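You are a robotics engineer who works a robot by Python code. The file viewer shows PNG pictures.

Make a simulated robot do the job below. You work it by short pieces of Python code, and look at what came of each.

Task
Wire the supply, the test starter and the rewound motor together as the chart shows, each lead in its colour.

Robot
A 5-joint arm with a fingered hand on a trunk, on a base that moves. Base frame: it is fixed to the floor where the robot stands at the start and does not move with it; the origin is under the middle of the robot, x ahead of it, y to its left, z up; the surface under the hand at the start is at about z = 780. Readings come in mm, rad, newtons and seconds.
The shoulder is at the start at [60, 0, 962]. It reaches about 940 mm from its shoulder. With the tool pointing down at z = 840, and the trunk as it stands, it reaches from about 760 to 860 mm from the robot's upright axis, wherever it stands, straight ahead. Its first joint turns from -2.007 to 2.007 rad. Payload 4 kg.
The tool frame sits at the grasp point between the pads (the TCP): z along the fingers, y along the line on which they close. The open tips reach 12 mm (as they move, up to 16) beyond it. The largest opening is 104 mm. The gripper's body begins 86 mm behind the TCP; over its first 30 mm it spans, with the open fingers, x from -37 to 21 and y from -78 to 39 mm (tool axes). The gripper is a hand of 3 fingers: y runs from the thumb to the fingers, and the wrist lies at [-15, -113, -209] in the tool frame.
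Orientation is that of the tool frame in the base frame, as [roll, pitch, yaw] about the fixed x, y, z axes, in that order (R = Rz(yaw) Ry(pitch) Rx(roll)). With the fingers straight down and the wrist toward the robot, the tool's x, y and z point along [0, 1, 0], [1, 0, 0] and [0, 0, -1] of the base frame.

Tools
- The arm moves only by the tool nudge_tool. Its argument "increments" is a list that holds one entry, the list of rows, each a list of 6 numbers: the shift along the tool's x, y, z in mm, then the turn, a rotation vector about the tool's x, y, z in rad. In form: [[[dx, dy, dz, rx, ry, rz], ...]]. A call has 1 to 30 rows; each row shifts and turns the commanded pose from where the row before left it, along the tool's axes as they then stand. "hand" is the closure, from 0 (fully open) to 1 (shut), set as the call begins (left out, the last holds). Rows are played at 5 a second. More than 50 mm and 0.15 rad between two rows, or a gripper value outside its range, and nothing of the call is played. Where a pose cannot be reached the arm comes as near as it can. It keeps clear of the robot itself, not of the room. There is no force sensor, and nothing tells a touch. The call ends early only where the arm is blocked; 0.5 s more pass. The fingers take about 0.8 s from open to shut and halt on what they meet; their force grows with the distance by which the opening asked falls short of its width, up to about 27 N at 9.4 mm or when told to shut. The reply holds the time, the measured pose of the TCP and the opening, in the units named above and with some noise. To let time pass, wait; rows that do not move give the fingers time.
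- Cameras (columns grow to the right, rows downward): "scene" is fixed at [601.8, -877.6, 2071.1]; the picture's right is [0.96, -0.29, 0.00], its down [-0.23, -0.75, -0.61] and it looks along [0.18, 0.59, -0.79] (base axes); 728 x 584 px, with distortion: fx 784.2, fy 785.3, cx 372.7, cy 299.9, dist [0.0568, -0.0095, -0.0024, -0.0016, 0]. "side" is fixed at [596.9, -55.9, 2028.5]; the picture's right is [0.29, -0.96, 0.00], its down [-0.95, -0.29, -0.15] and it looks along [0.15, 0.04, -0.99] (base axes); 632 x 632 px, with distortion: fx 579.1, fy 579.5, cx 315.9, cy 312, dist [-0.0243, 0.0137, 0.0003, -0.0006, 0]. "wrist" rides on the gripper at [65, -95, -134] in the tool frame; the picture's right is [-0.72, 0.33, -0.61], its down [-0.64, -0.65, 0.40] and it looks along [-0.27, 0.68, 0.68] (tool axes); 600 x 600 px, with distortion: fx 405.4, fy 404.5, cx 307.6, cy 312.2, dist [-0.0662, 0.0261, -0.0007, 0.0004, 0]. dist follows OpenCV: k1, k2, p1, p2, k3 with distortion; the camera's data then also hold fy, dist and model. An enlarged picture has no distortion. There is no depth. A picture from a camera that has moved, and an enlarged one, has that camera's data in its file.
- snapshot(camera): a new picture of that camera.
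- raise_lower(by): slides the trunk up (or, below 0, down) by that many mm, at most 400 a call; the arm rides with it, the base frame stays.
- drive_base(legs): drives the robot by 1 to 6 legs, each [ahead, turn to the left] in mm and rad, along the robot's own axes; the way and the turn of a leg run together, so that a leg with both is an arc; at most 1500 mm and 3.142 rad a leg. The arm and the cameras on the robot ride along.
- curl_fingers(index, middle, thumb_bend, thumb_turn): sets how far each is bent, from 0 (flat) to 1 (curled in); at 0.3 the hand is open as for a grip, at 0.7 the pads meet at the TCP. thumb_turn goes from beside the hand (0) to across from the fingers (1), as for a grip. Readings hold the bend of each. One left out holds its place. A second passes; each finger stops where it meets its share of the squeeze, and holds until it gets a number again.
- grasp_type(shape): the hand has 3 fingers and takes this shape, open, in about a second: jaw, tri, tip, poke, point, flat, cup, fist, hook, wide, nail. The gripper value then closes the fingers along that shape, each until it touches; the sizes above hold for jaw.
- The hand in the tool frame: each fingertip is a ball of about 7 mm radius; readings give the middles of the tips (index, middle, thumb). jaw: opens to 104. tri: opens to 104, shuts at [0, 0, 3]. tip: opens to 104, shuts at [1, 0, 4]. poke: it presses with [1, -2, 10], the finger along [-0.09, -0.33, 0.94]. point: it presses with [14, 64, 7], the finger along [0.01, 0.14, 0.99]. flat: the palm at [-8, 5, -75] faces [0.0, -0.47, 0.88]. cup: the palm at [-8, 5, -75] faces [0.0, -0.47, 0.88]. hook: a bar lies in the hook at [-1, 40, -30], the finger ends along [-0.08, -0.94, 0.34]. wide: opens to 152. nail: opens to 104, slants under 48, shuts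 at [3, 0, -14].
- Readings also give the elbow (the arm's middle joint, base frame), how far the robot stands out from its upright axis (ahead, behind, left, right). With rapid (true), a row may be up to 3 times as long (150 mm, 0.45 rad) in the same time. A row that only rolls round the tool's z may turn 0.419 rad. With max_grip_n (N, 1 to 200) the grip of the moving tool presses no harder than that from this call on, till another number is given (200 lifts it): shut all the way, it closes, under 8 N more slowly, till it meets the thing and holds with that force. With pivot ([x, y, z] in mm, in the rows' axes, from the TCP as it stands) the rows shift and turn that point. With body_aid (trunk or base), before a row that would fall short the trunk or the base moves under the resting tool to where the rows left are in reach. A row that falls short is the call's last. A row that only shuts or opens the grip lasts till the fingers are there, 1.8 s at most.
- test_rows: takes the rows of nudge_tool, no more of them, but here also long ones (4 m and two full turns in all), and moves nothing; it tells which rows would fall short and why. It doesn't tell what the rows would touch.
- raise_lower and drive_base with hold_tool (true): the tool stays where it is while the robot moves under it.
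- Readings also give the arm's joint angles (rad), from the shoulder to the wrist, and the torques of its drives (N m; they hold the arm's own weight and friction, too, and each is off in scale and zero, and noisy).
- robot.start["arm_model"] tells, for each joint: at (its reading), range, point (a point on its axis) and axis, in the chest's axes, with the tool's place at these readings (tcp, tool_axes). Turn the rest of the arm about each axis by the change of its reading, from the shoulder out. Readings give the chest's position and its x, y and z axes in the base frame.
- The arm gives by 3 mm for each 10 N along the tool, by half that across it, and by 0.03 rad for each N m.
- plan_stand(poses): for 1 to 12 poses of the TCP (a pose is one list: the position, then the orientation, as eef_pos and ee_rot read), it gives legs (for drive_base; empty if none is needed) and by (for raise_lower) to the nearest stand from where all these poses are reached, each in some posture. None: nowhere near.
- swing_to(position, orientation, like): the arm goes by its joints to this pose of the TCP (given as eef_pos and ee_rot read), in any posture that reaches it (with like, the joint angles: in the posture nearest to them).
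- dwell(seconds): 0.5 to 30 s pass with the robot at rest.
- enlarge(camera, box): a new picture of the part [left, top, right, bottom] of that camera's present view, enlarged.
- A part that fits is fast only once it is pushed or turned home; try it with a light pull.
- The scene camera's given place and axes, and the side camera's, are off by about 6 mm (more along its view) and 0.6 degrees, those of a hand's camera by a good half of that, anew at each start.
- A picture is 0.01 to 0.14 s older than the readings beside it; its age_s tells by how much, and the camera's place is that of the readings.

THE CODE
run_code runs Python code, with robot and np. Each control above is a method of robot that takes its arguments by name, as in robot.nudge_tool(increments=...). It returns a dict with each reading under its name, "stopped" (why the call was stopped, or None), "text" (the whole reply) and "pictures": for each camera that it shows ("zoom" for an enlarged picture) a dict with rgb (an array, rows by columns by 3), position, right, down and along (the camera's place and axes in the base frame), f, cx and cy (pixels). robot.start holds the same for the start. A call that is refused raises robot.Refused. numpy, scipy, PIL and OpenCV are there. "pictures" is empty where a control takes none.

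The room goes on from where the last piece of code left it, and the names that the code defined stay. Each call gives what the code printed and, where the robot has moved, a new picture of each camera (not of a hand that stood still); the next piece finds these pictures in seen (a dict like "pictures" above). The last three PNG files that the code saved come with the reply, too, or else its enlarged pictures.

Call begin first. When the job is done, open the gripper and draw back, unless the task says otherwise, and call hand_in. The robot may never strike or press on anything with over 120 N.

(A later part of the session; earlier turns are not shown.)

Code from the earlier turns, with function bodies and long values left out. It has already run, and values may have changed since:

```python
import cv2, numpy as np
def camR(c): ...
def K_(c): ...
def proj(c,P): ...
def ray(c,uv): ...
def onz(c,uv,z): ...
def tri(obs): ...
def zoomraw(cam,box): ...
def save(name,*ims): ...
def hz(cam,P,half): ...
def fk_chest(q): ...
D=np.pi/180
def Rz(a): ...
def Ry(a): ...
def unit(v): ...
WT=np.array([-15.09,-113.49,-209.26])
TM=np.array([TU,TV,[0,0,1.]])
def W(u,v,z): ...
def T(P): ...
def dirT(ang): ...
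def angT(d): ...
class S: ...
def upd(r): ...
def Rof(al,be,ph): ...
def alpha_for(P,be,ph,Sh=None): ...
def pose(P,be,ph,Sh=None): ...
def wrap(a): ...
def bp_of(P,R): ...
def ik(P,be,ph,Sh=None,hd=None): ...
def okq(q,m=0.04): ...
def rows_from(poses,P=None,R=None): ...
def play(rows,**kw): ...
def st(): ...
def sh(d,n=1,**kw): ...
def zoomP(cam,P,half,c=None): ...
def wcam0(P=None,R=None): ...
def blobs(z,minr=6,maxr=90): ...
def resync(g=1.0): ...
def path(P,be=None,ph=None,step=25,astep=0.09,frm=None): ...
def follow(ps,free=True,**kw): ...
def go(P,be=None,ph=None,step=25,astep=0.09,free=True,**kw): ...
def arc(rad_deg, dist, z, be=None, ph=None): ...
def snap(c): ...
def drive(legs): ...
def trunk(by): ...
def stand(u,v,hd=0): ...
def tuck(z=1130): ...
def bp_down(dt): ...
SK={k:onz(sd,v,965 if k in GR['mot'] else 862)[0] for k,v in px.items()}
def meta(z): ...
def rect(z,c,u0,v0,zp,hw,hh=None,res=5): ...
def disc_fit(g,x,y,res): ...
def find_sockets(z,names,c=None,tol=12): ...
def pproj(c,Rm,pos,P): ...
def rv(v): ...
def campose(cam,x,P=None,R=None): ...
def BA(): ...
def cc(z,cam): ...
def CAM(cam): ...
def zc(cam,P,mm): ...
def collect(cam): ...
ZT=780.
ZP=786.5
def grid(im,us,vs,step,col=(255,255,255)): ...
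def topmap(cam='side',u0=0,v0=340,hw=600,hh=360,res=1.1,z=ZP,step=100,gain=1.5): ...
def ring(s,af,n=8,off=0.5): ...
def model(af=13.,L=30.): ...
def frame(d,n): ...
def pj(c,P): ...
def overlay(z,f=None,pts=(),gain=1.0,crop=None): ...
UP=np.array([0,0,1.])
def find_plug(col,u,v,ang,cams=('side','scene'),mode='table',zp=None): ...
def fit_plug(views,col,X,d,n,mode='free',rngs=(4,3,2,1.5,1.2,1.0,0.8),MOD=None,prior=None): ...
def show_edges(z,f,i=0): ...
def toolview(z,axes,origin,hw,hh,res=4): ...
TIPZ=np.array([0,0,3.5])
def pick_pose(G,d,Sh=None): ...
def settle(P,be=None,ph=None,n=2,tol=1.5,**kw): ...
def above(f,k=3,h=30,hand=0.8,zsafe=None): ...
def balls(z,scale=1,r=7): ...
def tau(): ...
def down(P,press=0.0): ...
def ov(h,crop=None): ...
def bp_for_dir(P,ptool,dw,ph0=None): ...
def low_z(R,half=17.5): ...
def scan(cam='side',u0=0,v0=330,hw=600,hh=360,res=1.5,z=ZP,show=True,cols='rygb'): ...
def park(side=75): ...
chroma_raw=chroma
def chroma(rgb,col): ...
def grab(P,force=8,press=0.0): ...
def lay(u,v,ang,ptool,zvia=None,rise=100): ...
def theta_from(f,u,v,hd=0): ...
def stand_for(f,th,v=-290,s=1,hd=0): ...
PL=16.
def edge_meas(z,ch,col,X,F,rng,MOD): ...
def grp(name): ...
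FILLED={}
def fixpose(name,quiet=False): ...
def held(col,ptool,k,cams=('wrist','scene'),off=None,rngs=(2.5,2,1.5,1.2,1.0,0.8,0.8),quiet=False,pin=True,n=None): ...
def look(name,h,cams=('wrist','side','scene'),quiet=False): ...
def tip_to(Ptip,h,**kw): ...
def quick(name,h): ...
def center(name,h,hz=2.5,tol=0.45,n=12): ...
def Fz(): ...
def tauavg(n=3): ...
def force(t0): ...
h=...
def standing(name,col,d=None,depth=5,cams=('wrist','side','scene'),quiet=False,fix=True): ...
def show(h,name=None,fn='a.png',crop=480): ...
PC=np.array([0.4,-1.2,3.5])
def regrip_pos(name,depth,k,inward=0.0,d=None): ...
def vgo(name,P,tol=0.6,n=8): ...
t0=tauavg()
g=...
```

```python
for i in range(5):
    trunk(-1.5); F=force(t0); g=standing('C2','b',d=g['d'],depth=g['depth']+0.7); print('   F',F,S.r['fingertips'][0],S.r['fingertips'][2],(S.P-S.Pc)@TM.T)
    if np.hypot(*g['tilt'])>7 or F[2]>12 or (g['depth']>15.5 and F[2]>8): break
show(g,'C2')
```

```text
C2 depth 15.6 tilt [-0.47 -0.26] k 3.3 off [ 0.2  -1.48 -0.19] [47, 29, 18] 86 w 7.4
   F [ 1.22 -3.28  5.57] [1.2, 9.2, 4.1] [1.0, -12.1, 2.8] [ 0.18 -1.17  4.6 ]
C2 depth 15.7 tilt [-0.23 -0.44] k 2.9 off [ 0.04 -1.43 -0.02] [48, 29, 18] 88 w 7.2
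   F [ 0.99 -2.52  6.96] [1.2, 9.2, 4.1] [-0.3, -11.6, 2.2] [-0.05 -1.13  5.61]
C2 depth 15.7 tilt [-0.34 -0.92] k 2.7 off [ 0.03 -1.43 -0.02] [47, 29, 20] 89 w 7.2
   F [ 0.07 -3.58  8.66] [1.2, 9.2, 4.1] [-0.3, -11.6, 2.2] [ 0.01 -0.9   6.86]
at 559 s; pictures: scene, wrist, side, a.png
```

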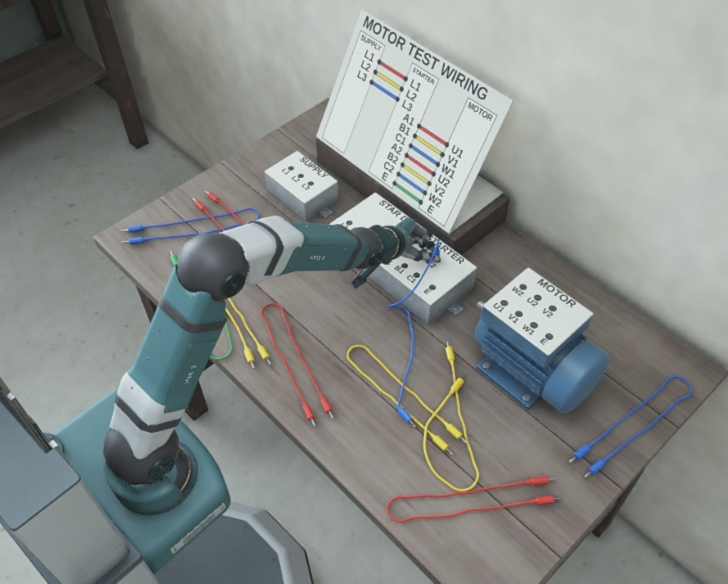

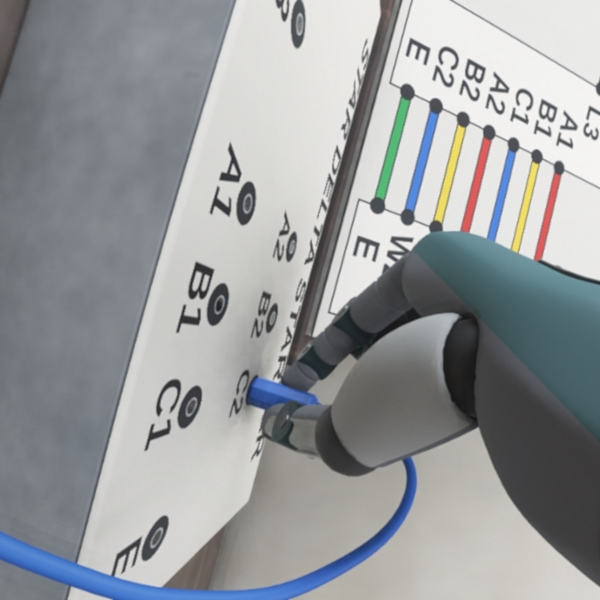

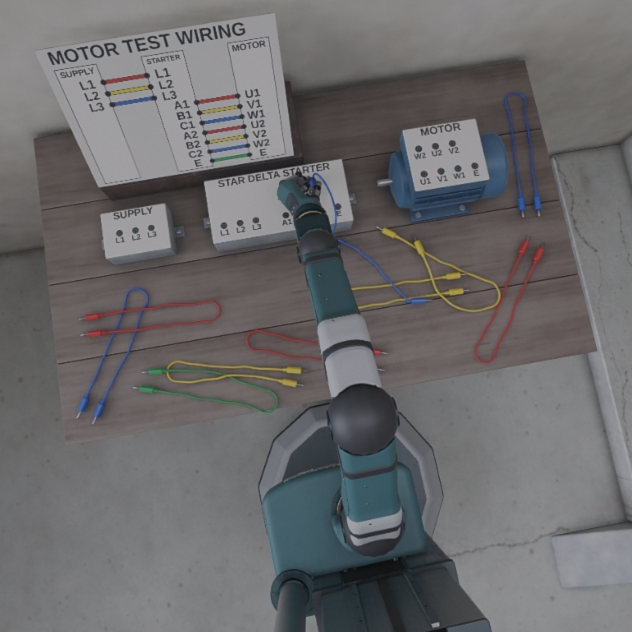

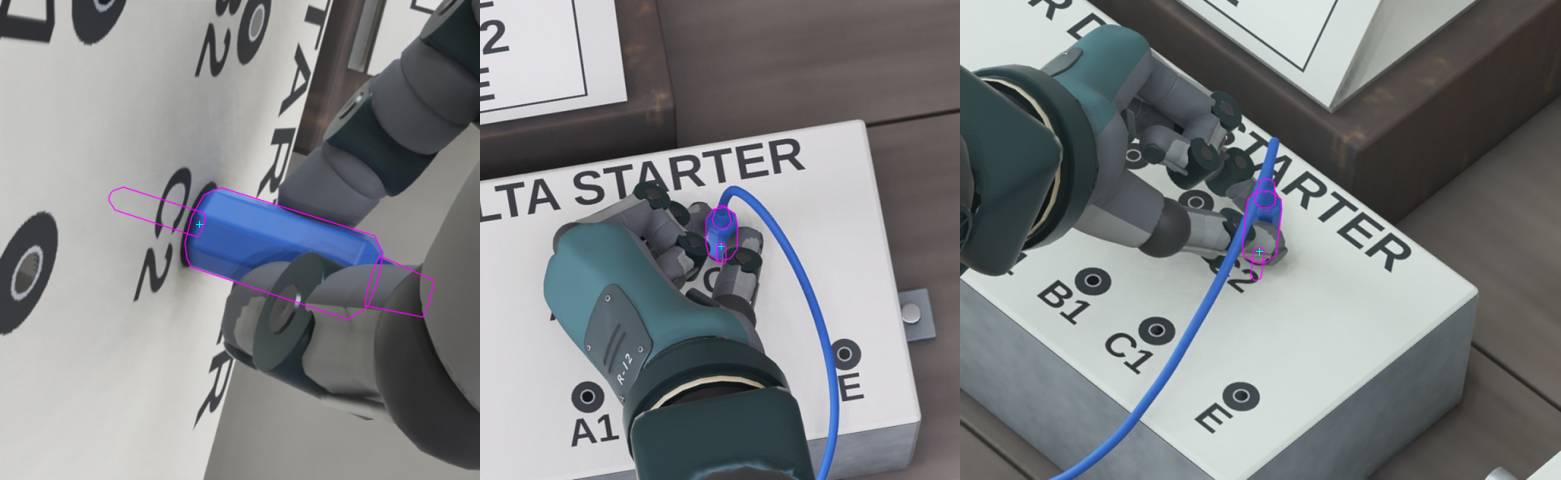

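```python
for by in (6.5,2,2):
    trunk(by); F=force(t0); g=standing('C2','b',d=g['d'],depth=g['depth']); print('   F',F,(S.P-S.Pc)@TM.T)
trunk(-3); 
play([[0]*6]*3,hand=0.78); g=standing('C2','b',depth=15.7); FILLED['C2']='b'
hd_=unit(S.R[:,2]*[1,1,0])
go(S.Pc-hd_*25+[0,0,12],step=8); go(S.Pc-hd_*40+[0,0,40],step=12); 
g=standing('C2','b',depth=15.7); show(g,'C2')
go(S.Pc+[0,0,100]); park(); fd,im=scan(); print(fd); save('b.png',im); save('c.png',zc('scene',W(100,380,870),260))
```

```text
C2 depth 15.7 tilt [-0.4  -0.99] k 3.9 off [ 0.14 -1.23 -0.15] [48, 27, 21] 89 w 7.1
   F [ 0.6  -3.36  0.48] [ 0.26 -0.88  1.52]
C2 depth 15.6 tilt [-0.34 -0.85] k 4.5 off [ 0.22 -1.35 -0.24] [47, 27, 19] 88 w 7.1
   F [ 1.45 -3.16 -3.34] [ 0.21 -0.81  0.18]
C2 depth 15.5 tilt [-1.59 -0.93] k 5.1 off [ 0.18 -1.59 -0.16] [47, 27, 22] 91 w 6.4
   F [ 0.84 -4.71 -7.7 ] [ 0.61 -0.64 -1.05]
C2 depth 15.6 tilt [-1.2  -0.78] k 4.1 off [ 0.1  -1.26 -0.08] [74, 38, 34] 136 w 22.6
C2 depth 15.6 tilt [-1.12 -0.68] k 53.9 off [-41.62  -6.24  51.33] [84, 46, 54] 170 w 22.6
[('r', 102.9, 83.1, 108.0), ('r', 91.0, 49.2, 109.0), ('y', -71.3, 72.3, 103.0), ('y', -84.7, 48.0, 111.0), ('g', -357.0, 118.6, -83.0), ('g', -381.5, 83.9, -73.0), ('b', 496.1, 352.9, -174.0), ('b', 531.7, 349.2, -173.0), ('b', 221.7, 174.3, 97.0), ('b', -519.9, 76.8, -149.0), ('b', -488.7, 58.7, -148.0)]
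at 580 s; pictures: scene, wrist, side, a.png, b.png, c.png
```

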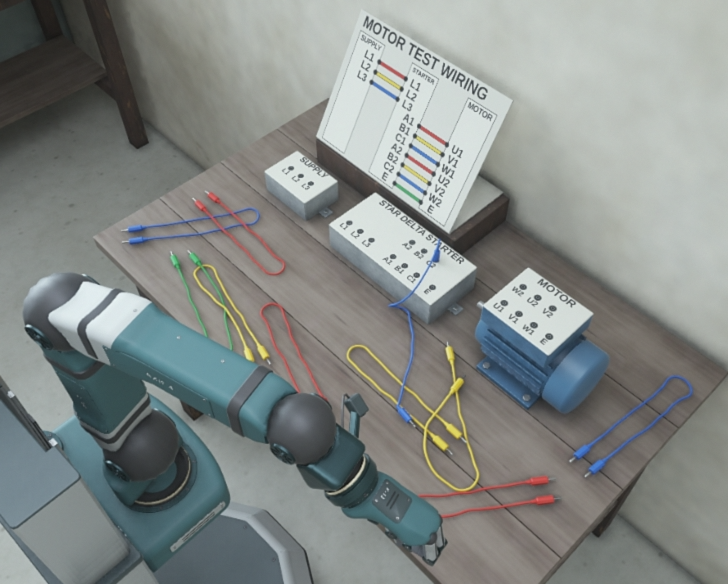

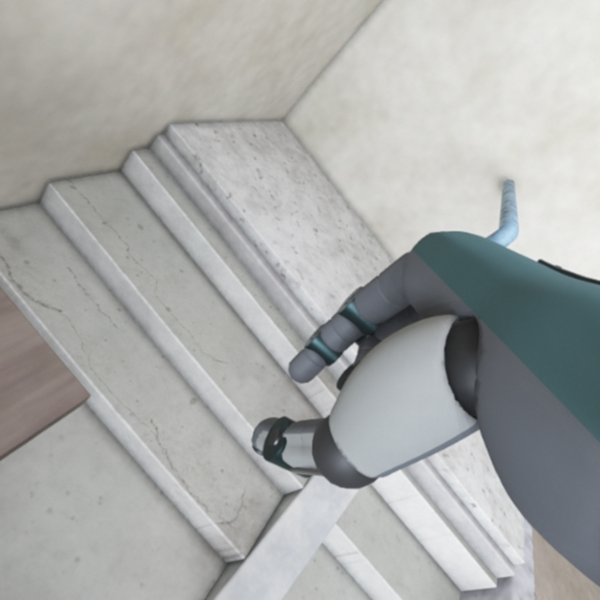

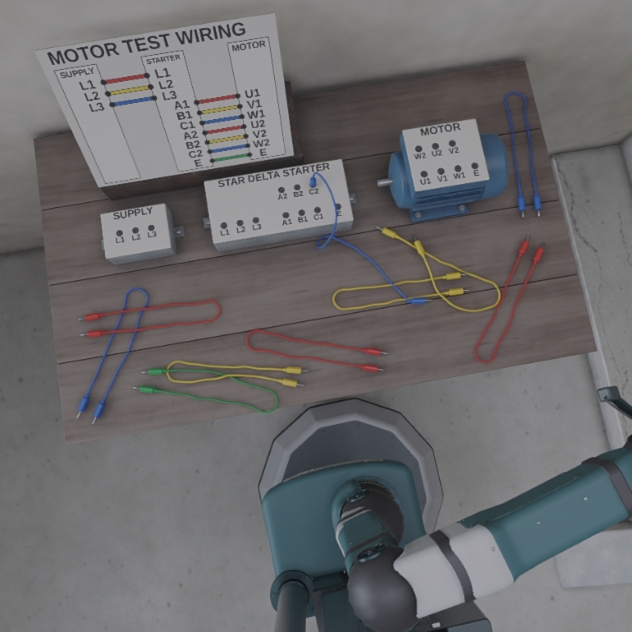

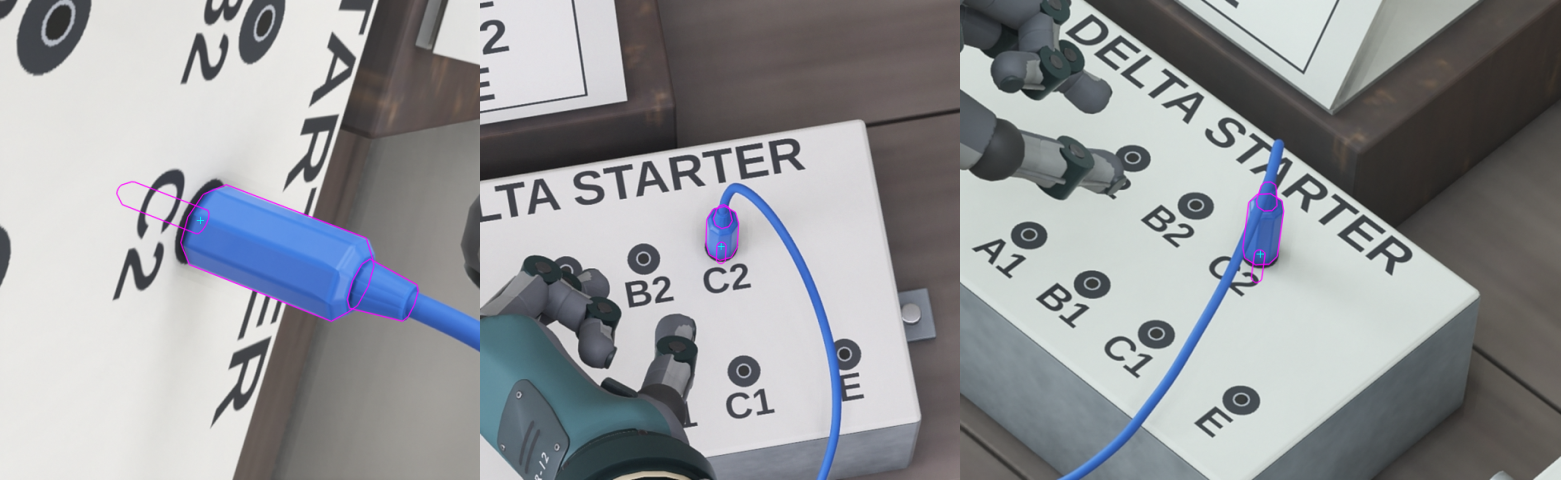

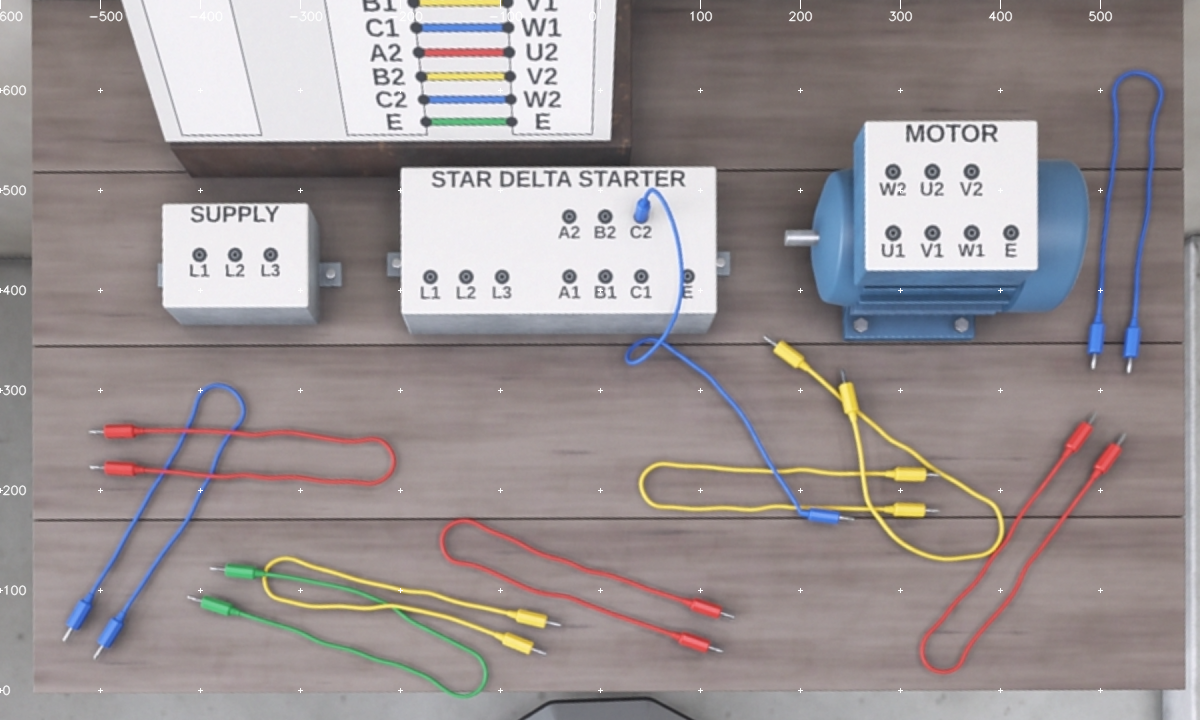

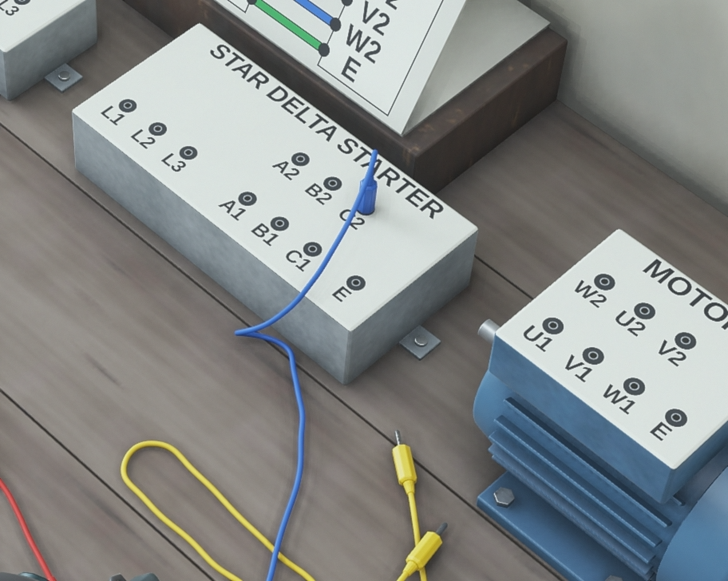

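```python
import inspect
_chroma_n=chroma
def scan2(**kw):
    global chroma
    chroma=chroma_raw
    try: return scan(**kw)
    finally: chroma=_chroma_n
def closeup(u,v,hw=60,cam='side',z=ZP):
    zz=zc(cam,W(u,v,z),hw*1.3); im,us,vs=rect(zz,zz,u,v,z,hw,hw,250/hw); return grid(np.clip(im*(1.5 if cam=='side' else 1.),0,255).astype(np.uint8),us,vs,20)
def crop_ov(z,f,mm=40,size=400):
    im=overlay(z,f,gain=1.4 if z['cam']=='side' else 1); c_=pj(z,f['C'])[0]; r=mm*z['f']/((f['C']-z['position'])@z['along']); s_=size/2/r
    return cv2.warpAffine(im,np.array([[s_,0,size/2-s_*c_[0]],[0,s_,size/2-s_*c_[1]]]),(size,size),flags=cv2.INTER_CUBIC)
f=find_plug('y',248,292,-13,mode='free',zp=789); f2=find_plug('y',188,337,-50,mode='free')
save('a.png',*[crop_ov(z,f) for z in f['views']],*[crop_ov(z,f2) for z in f2['views']])
print(stand_for(f,42),stand_for(f2,42))
```

```text
y C [247.84 290.36 790.12] ang -11.2 pitch -6.4 [67, 58] 122 med 0.07 bias 0.20
y C [188.96 335.12 786.49] ang -54.1 pitch 2.8 [83, 74] 157 med 0.04 bias 0.09
stand_for (np.float64(0.15971230847581808), np.float64(-155.0), np.float64(42.15971230847582))
stand_for (np.float64(0.3434461101434465), np.float64(300.0), np.float64(42.34344611014345))
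-155.0 300.0
at 580 s; pictures: a.png
```

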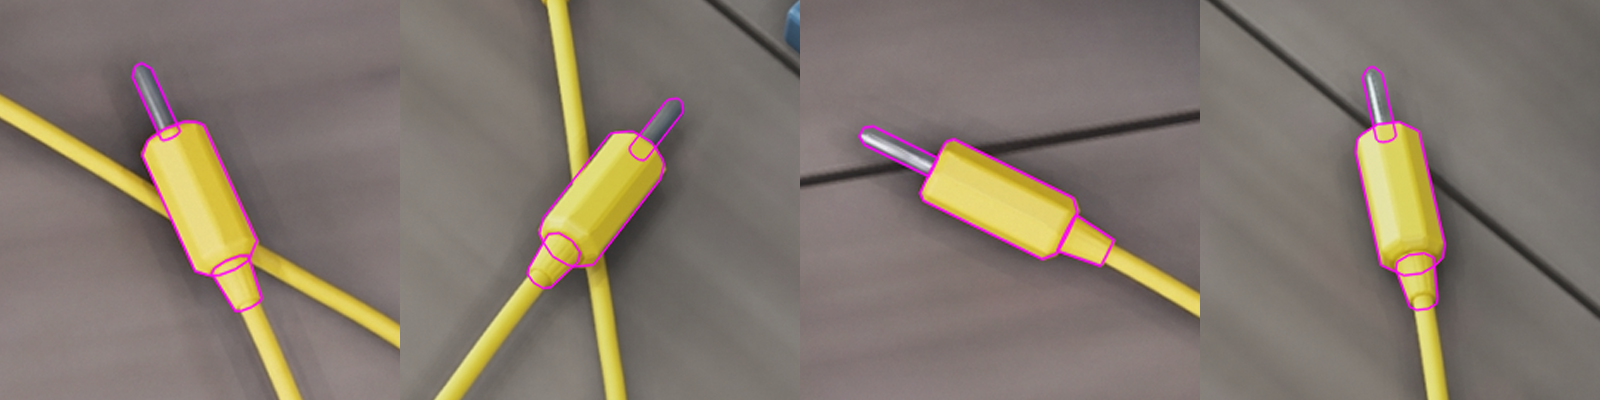

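```python
def above(f,k=3,h=30,hand=0.78,zsafe=None,zg=None):
    G=f['C']-k*f['d']; G[2]=max(ZT+7.4,G[2]) if zg is None else zg; dh=unit(f['d']*[1,1,0]); P,be,ph,_=pick_pose(G,dh); pt=pose(P,be,ph).T@f['d']
    print('pick theta %.1f'%np.degrees(np.arctan2(pt[2],abs(pt[0]))),'s',np.sign(pt[0]),'be %.1f ph %.1f'%(be/D,ph/D),'q',ik(P,be,ph))
    P=P-pose(P,be,ph)@[0,-0.7,0]
    zs=max(S.Pc[2],P[2]+h) if zsafe is None else zsafe
    if S.Pc[2]<zs-1: go([S.Pc[0],S.Pc[1],zs])
    go([P[0],P[1],zs],be,ph,step=35,astep=0.12,hand=hand); go(P+[0,0,h+25],step=30); settle(P+[0,0,h]); return P,be,ph,pt
def pick(f,k=4,hand=0.78,zsafe=None,force=8,zg=None):
    P,be,ph,pt=above(f,k,22,hand,zsafe,zg)
    z=zc('wrist',f['C'],40); g=fit_plug([z],f['col'],f['X'],f['d'],UP,'table',rngs=(3,2,1.5,1,0.8))
    if g is not None:
        dy=(g['C']-f['C'])@S.R[:,1]-(S.P-S.Pc)@S.R[:,1]; print('wrist check',(g['C']-f['C'])@TM.T,g['n'],'dy %.1f'%dy)
        if g['inl']>25 and abs(dy)<4: P=P+S.R[:,1]*dy*0.6
    down(P); a=zc('wrist',S.P,35)
    play([[0]*6]*4,hand=1.0,max_grip_n=force); go(P+[0,0,8],step=4); go(P+[0,0,30],step=8); print('lifted',S.w,S.r['fingertips'])
    h=held(f['col'],pt,k,cams=('wrist',),pin=False); h['pre']=a; h['pt0']=pt; return h
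def present(name,h,via=None,hz=60):
    bi,fi=bp_down(h['pt']); zt=SK[name][2]+hz+35
    if via is None: via=T(S.Pc)[:2]
    go(W(via[0],via[1],max(zt,S.Pc[2])),step=20); go(S.Pc,bi,fi,astep=0.11)
    tip_to(SK[name]+[0,0,hz],h,step=18); tip_to(SK[name]+[0,0,14],h,step=12)
    h=look(name,h); return h
tuck(); stand(-130,-290,0)
h=pick(f,k=3); save('a.png',h['pre'],*ov(h))
```

```text
big err [ 0.75 -2.08 -3.6 ]
TCP(uvz) [-129.74  263.72 1130.6 ] radial 2.0 be 135.1 ph -0.1 w 22.2 q [ 0.03 -0.11  1.68  0.78 -0.  ] base [-132.13 -294.98  946.9 ] hd 0.2 t 594.3
pick theta 44.6 s 1.0 be 128.8 ph 52.7 q [ 0.69  0.59  0.    1.89  0.   -0.23  0.92]
wrist check [-0.04 -0.02  0.  ] [39] dy -0.3
down err [ 0.71 -1.4   0.4 ] Fz -1.1
lifted 8.2 [[1.0, 10.5, 4.0], [-9.8, -2.4, -59.0], [-0.8, -12.3, 3.0]]
held: theta 43.8 pt [ 0.72 -0.02  0.69] k 4.6 off [-0.56 -0.88  0.57] tt [25.17 -1.41 28.7 ] [56] 54 dil [0.06]
at 608 s; pictures: scene, wrist, side, a.png
```

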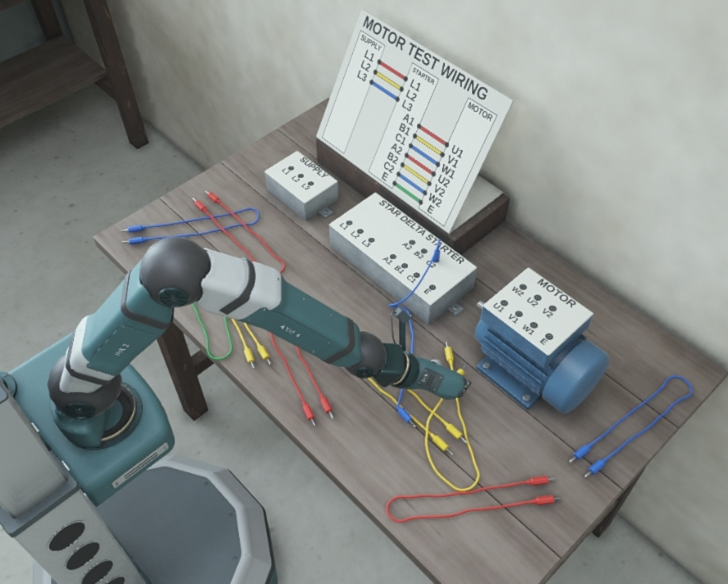

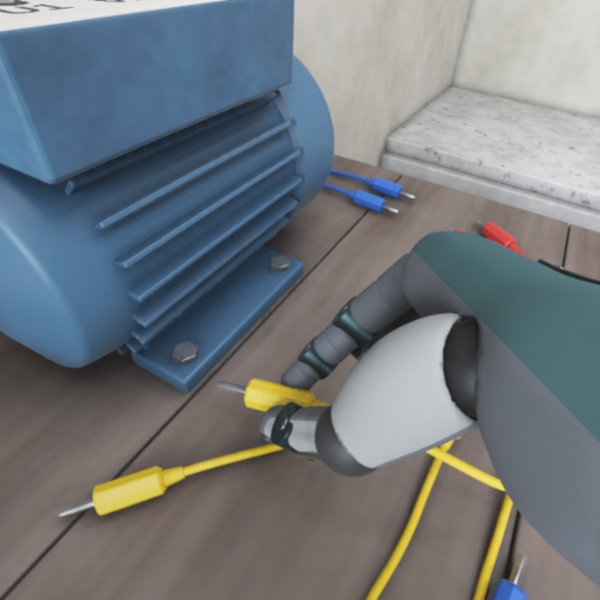

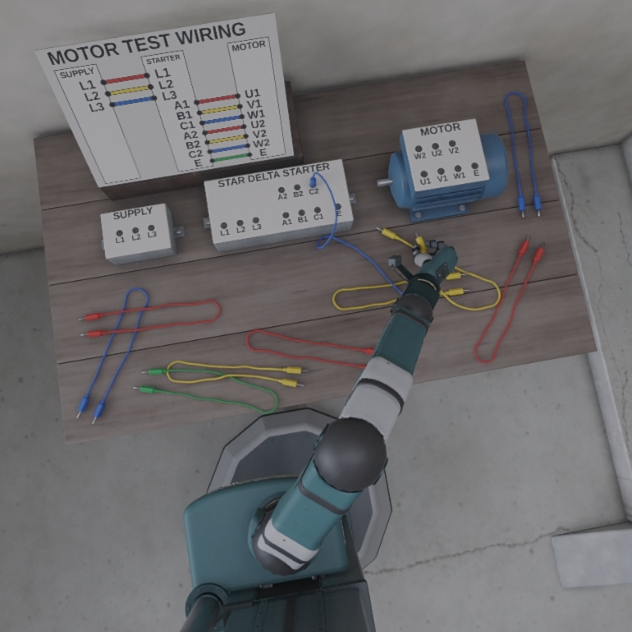

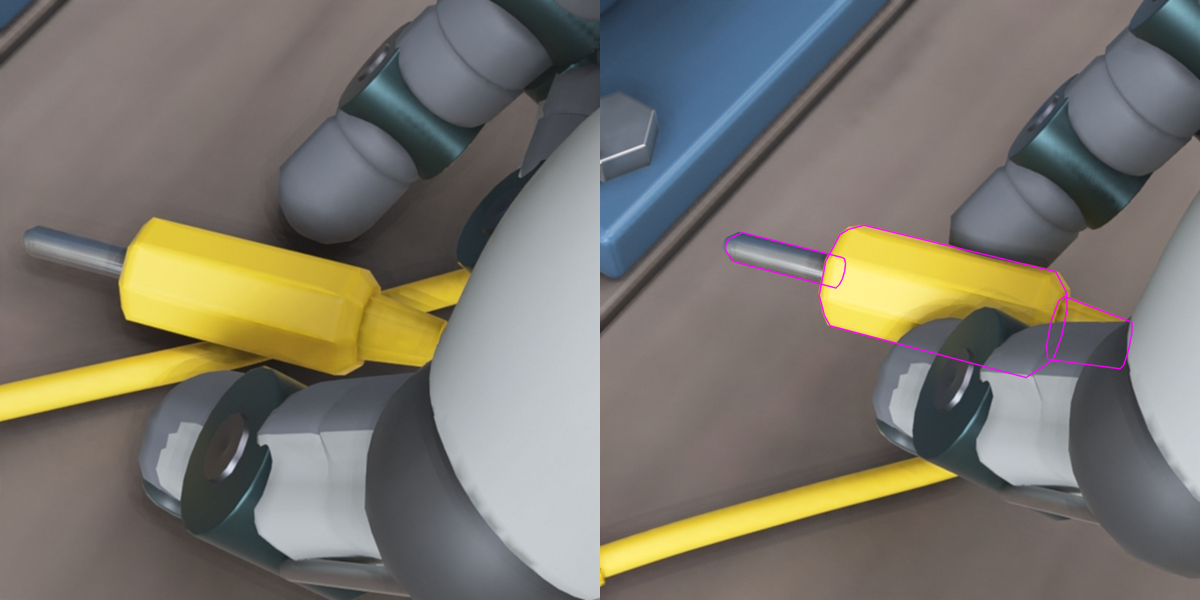

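```python
h=present('V2',h,via=(260,270)); show(h,'V2'); st()
```

```text
fixpose ['U1', 'V1', 'W1', 'mE', 'W2', 'U2', 'V2'] d [-0.84  1.06 -0.65] [-0.04 -0.02  0.09] rms 0.04
held: theta 34.7 pt [ 0.82 -0.05  0.57] k 4.3 off [ 0.25 -1.15 -0.46] tt [29.25 -3.   23.15] [61, 24, 30] 112 dil [-0.16 -0.14  0.19]
V2 tip-socket [-6.52 -4.47 14.03] tilt [-8.28 -3.67] w 9.3 P-Pc [-0.46 -0.85 -0.74]
TCP(uvz) [ 312.01  446.38 1006.05] radial 31.5 be 122.6 ph -59.2 w 9.3 q [ 0.55  0.83  0.82  0.5  -1.03] base [-132.   -294.94  946.9 ] hd 0.1 t 621.7
at 622 s; pictures: scene, wrist, side, a.png
```

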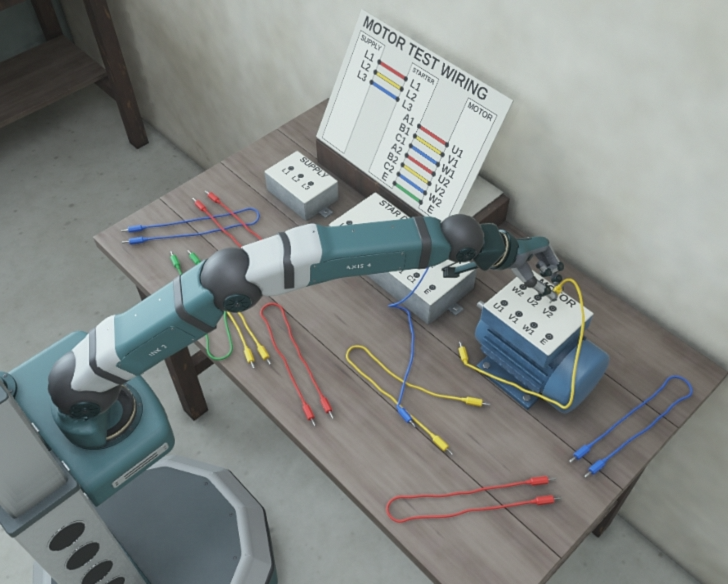

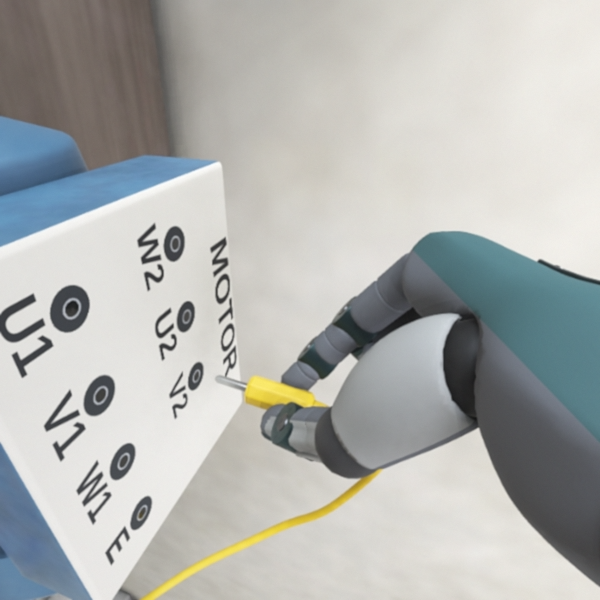

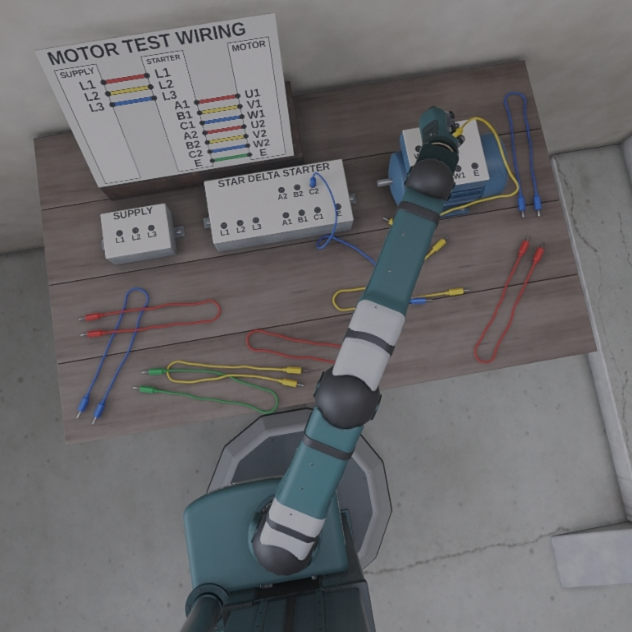

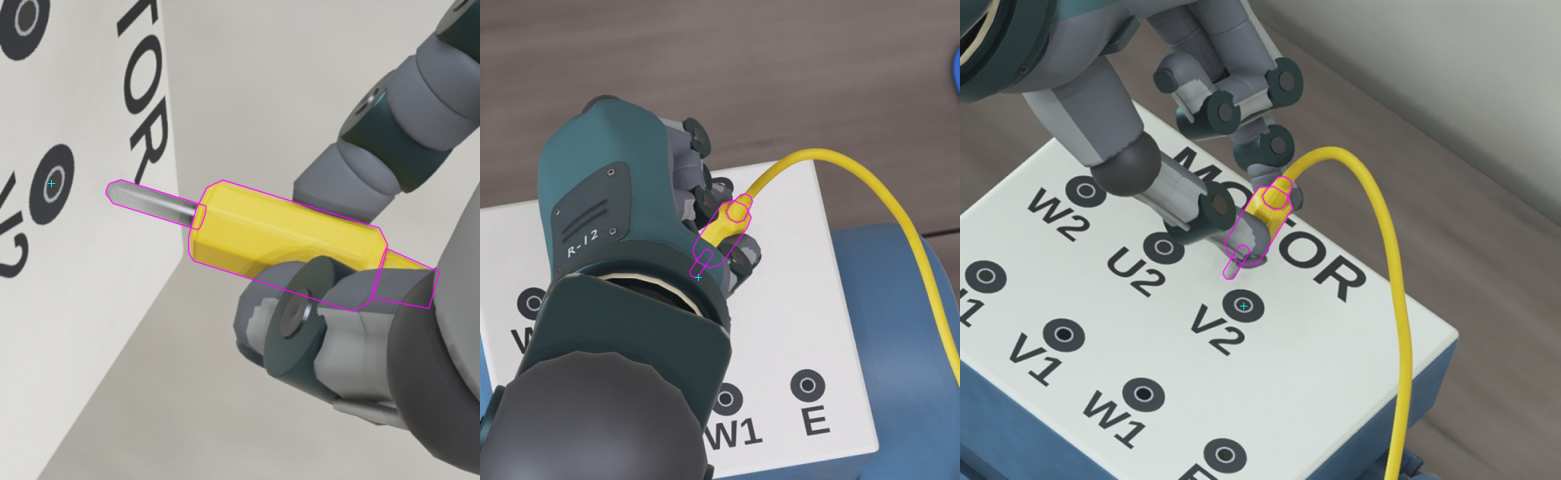

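```python
play([[0]*6]*3,hand=1.0,max_grip_n=13); print(S.w)
h=look('V2',h)
for i in range(2):
    tip_to(SK['V2']+[0,0,9],h,step=6); h=look('V2',h)
    if np.hypot(*h['tilt'])<1.5: break
show(h,'V2')
```

```text
9.4
fixpose ['U1', 'V1', 'W1', 'mE', 'W2', 'U2', 'V2'] d [-0.84  1.05 -0.68] [-0.04 -0.01  0.09] rms 0.04
held: theta 34.1 pt [ 0.82 -0.09  0.56] k 4.6 off [ 0.43 -0.96 -0.78] tt [29.82 -4.16 22.61] [65, 23, 30] 115 dil [-0.15 -0.11  0.19]
V2 tip-socket [-7.06 -5.79 13.95] tilt [-8.45 -5.92] w 9.4 P-Pc [-0.46 -0.86 -0.76]
fixpose ['U1', 'V1', 'W1', 'mE', 'W2', 'U2', 'V2'] d [-0.53  0.89  0.86] [-0.08 -0.08 -0.01] rms 0.06
held: theta 34.4 pt [ 0.82 -0.09  0.56] k 4.6 off [ 0.36 -0.83 -0.65] tt [29.64 -3.96 22.91] [65, 32, 35] 128 dil [-0.15 -0.05  0.2 ]
V2 tip-socket [-0.94  0.16  8.54] tilt [0.12 0.12] w 9.3 P-Pc [-1.05 -0.27 -0.81]
at 625 s; pictures: scene, wrist, side, a.png
```

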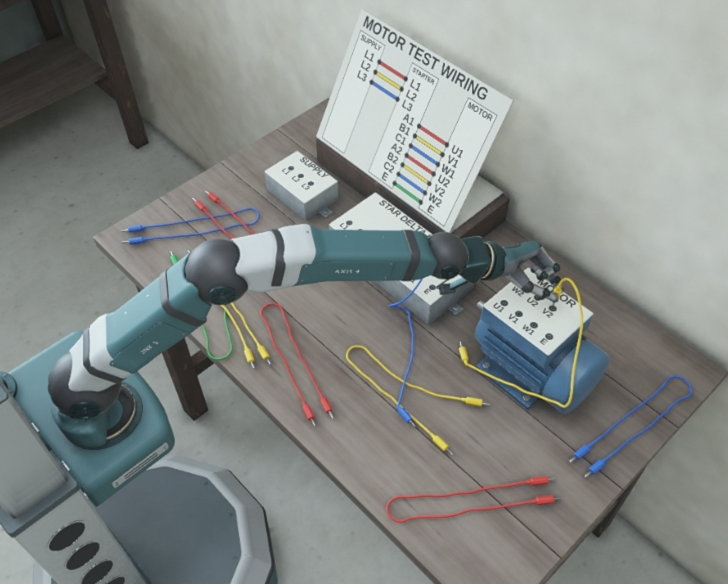

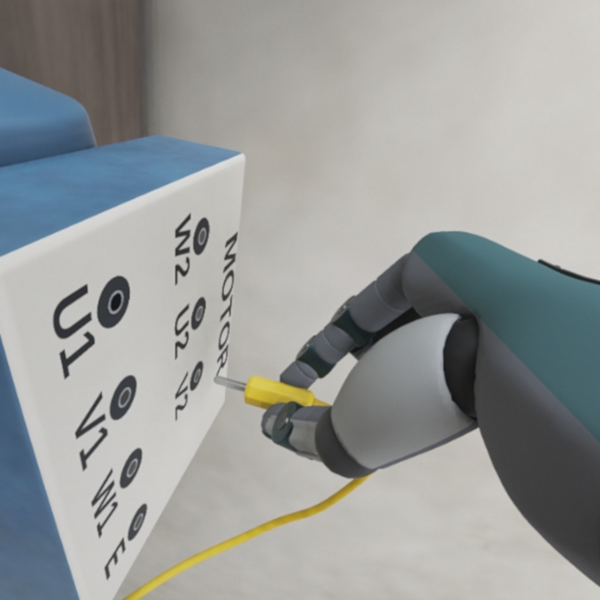

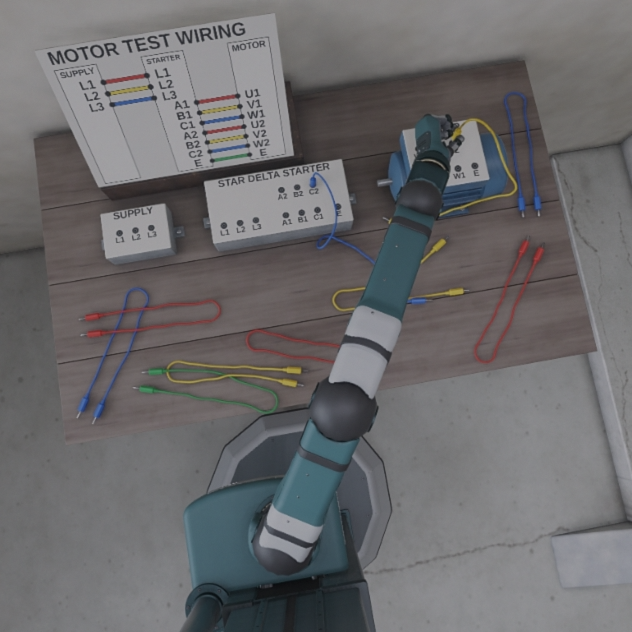

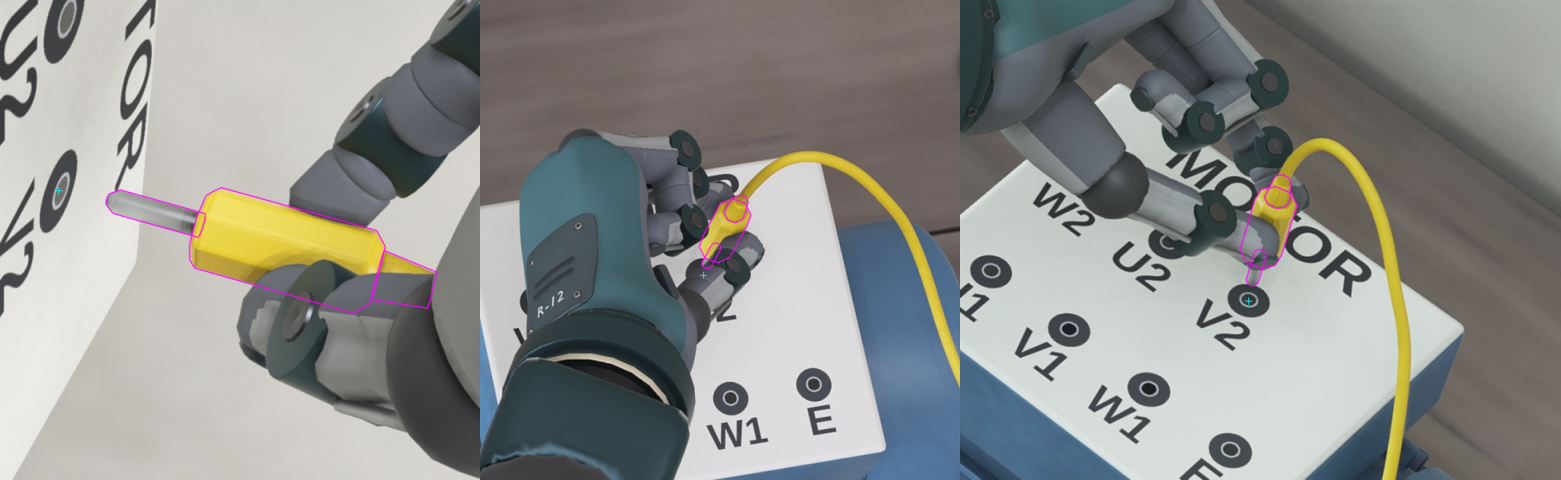

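```python
def force(t0,n=2):
    dt=tauavg(n)-t0; al,be,ph=bp_of(S.P,S.R); rad=np.array([np.cos(al),np.sin(al),0]); lat=np.cross(UP,rad)
    Wp=S.P+S.R@WT; El=np.array(S.r['elbow']); A=[np.cross(-UP,S.P-S.S)]+[np.cross(lat,S.P-o) for o in (S.S,El,Wp)]
    wt=np.array([1/.12,1/.12,1/.12,1/.025]); F=np.linalg.lstsq(np.array(A)/1000*wt[:,None],-dt*wt,rcond=None)[0]; return F@TM.T
def line(g,F=None): print('  depth %.1f tilt'%g['depth'],g['tilt'].round(1),'k %.1f'%g['k'],'off',g['off'].round(1),g['n'],g['inl'],'w',S.w,'F',None if F is None else F.round(1),'give %.1f'%(S.P[2]-S.Pc[2]))
def enter(name,h,depth=4.0):
    e=center(name,h); t0=tauavg(2); trunk(-(e[2]+depth)); F=force(t0); g=standing(name,h['col'],depth=depth,quiet=True,cams=CAMS); line(g,F); return g
CAMS=('wrist','side','scene')
def push(name,g,step=2.5,nmax=12):
    t0=tauavg(2); g0=S.P[2]-S.Pc[2]; seated=0
    for i in range(nmax):
        trunk(-step); F=force(t0); g2=standing(name,g['col'],d=g['d'],depth=min(g['depth']+step*0.55,15.8),quiet=True,cams=CAMS)
        if 'depth' not in g2: return g,False
        g=g2; line(g,F)
        if g['depth']>15.2:
            seated+=1
            if seated>=2 or F[2]>9: return g,True
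        offl=np.hypot(g['off'][0],g['off'][2])
        if np.hypot(*g['tilt'])>6.5 or offl>3.6 or g['k']<-3.5 or F[2]>20: return g,False
    return g,False
g=enter('V2',h)
if g['depth']>2.5:
    play([[0]*6]*2,hand=1.0,max_grip_n=16)
    g,ok=push('V2',g); print(ok)
show(g,'V2')
```

```text
e [-0.9   0.18  2.77]
  e [-0.15  1.04  2.47]
  e [-0.09 -0.25  2.69]
  depth 3.7 tilt [-0.3  0.2] k 4.9 off [ 0.2 -0.6 -0.4] [65, 31, 34] 123 w 7.9 F [ 0.4 -0.2  1.4] give -0.1
  depth 8.4 tilt [ 1.2 -0.7] k 6.7 off [ 0.9  0.5 -1.2] [57, 25, 38] 108 w 8.3 F [-0.4 -3.3 -1.2] give -0.4
  depth 8.7 tilt [ 1.3 -1.9] k 5.4 off [ 0.7  1.  -0.8] [55, 26, 39] 113 w 7.8 F [-1.  -0.7  1.6] give 0.5
  depth 9.2 tilt [ 1.7 -2.8] k 4.5 off [ 0.9  0.9 -1. ] [46, 26, 37] 106 w 7.2 F [0.1 1.7 3.1] give 1.6
  depth 9.4 tilt [ 2.4 -2.2] k 4.6 off [ 0.9  1.  -1. ] [46, 25, 38] 102 w 7.1 F [0.6 0.9 6.6] give 4.0
  depth 10.7 tilt [ 1.9 -1.2] k 4.9 off [ 1.   0.8 -1.2] [44, 27, 41] 109 w 7.1 F [ 0.7 -0.   9.2] give 5.5
  depth 11.6 tilt [ 1.9 -0.4] k 4.7 off [ 0.9  0.8 -1.1] [43, 28, 41] 108 w 7.1 F [ 1.4  0.8 10.6] give 6.9
  depth 15.9 tilt [ 1.7 -0.3] k 5.0 off [ 0.9  0.8 -1. ] [43, 28, 41] 108 w 7.1 F [ 2.2 -0.1  9. ] give 5.5
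True
at 650 s; pictures: scene, wrist, side, a.png
```

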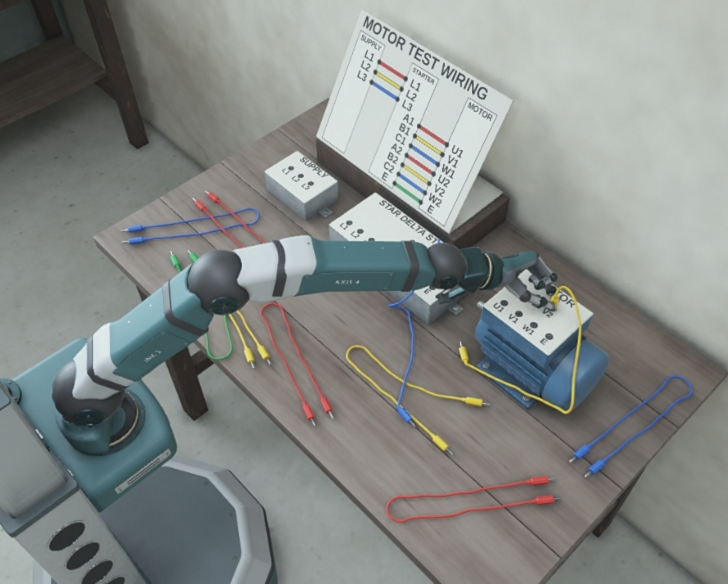

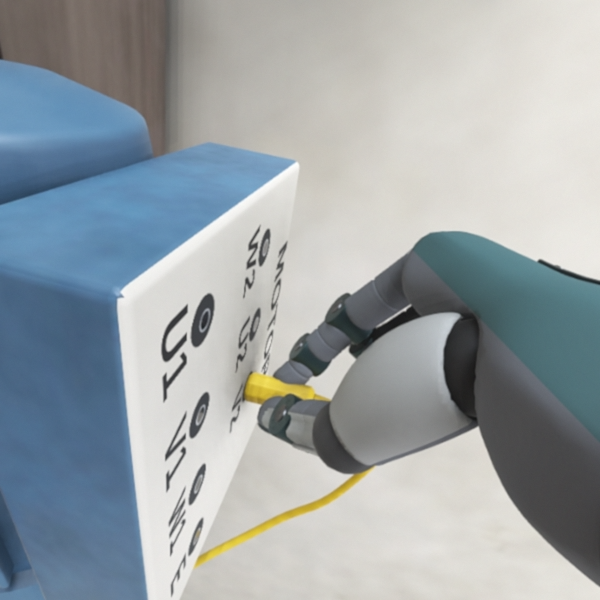

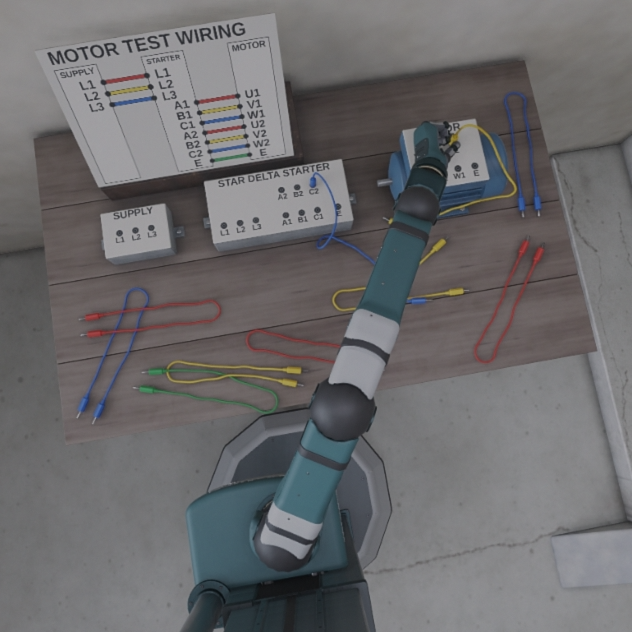

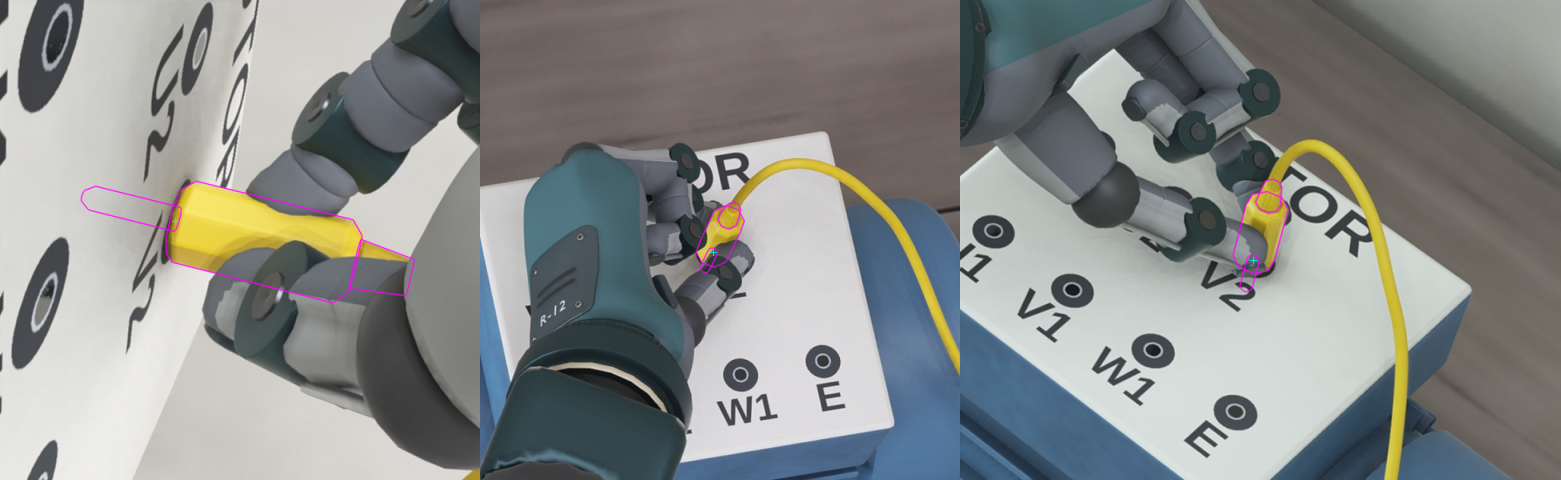

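```python
TRZ=965.
def release(name,g,back=(25,12,40,40),hand=0.79):
    give=S.P[2]-S.Pc[2]; trunk(max(give,0)+1.5); t=standing(name,g['col'],depth=15.7,quiet=True,cams=CAMS); print('pull test: depth %.1f'%t['depth'],'give %.1f'%(S.P[2]-S.Pc[2]))
    trunk(-2.5); play([[0]*6]*3,hand=hand); FILLED[name]=g['col']
    hd_=unit(S.R[:,2]*[1,1,0]); resync(0.5)
    go(S.Pc-hd_*back[0]+[0,0,back[1]],step=8); go(S.Pc-hd_*back[2]+[0,0,back[3]],step=12)
    t=standing(name,g['col'],depth=15.7,quiet=True,cams=CAMS); print(name,'final depth %.1f'%t['depth'],t['tilt'],t['n']); return t
def trunk_reset():
    if abs(TRZ-S.C[2])>8 and TRZ>S.C[2]: trunk(TRZ-S.C[2])
def survey(side=75,u0=100,v0=380,mm=260):
    park(side); fd,im=scan2(); print(fd); save('b.png',im); save('c.png',zc('scene',W(u0,v0,870),mm)); return fd
t=release('V2',g); show(t,'V2'); trunk_reset(); go(S.Pc+[0,0,40]); fd=survey(-60,200,350,300)
```

```text
pull test: depth 15.8 give -0.1
V2 final depth 15.9 [0.54 0.14] [85, 56, 61]
[('r', 477.3, 251.2, 37.0), ('r', -478.3, 259.0, -91.0), ('r', 506.1, 230.0, 37.0), ('r', -477.8, 221.6, -87.0), ('r', 103.4, 82.9, 108.0), ('r', 91.5, 49.1, 109.0), ('y', 376.9, 526.2, -142.0), ('y', 210.1, 352.9, -56.0), ('y', 291.8, 288.6, 56.0), ('y', 306.9, 180.3, 92.0), ('y', -70.8, 72.2, 103.0), ('y', -84.4, 47.8, 112.0), ('g', -358.3, 118.6, -84.0), ('g', -382.2, 83.9, -73.0), ('b', 496.1, 353.0, -174.0), ('b', 531.8, 349.2, -173.0), ('b', 222.3, 174.3, 97.0), ('b', -520.7, 76.4, -148.0), ('b', -489.5, 58.4, -148.0)]
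at 668 s; pictures: scene, wrist, side, a.png, b.png, c.png
```

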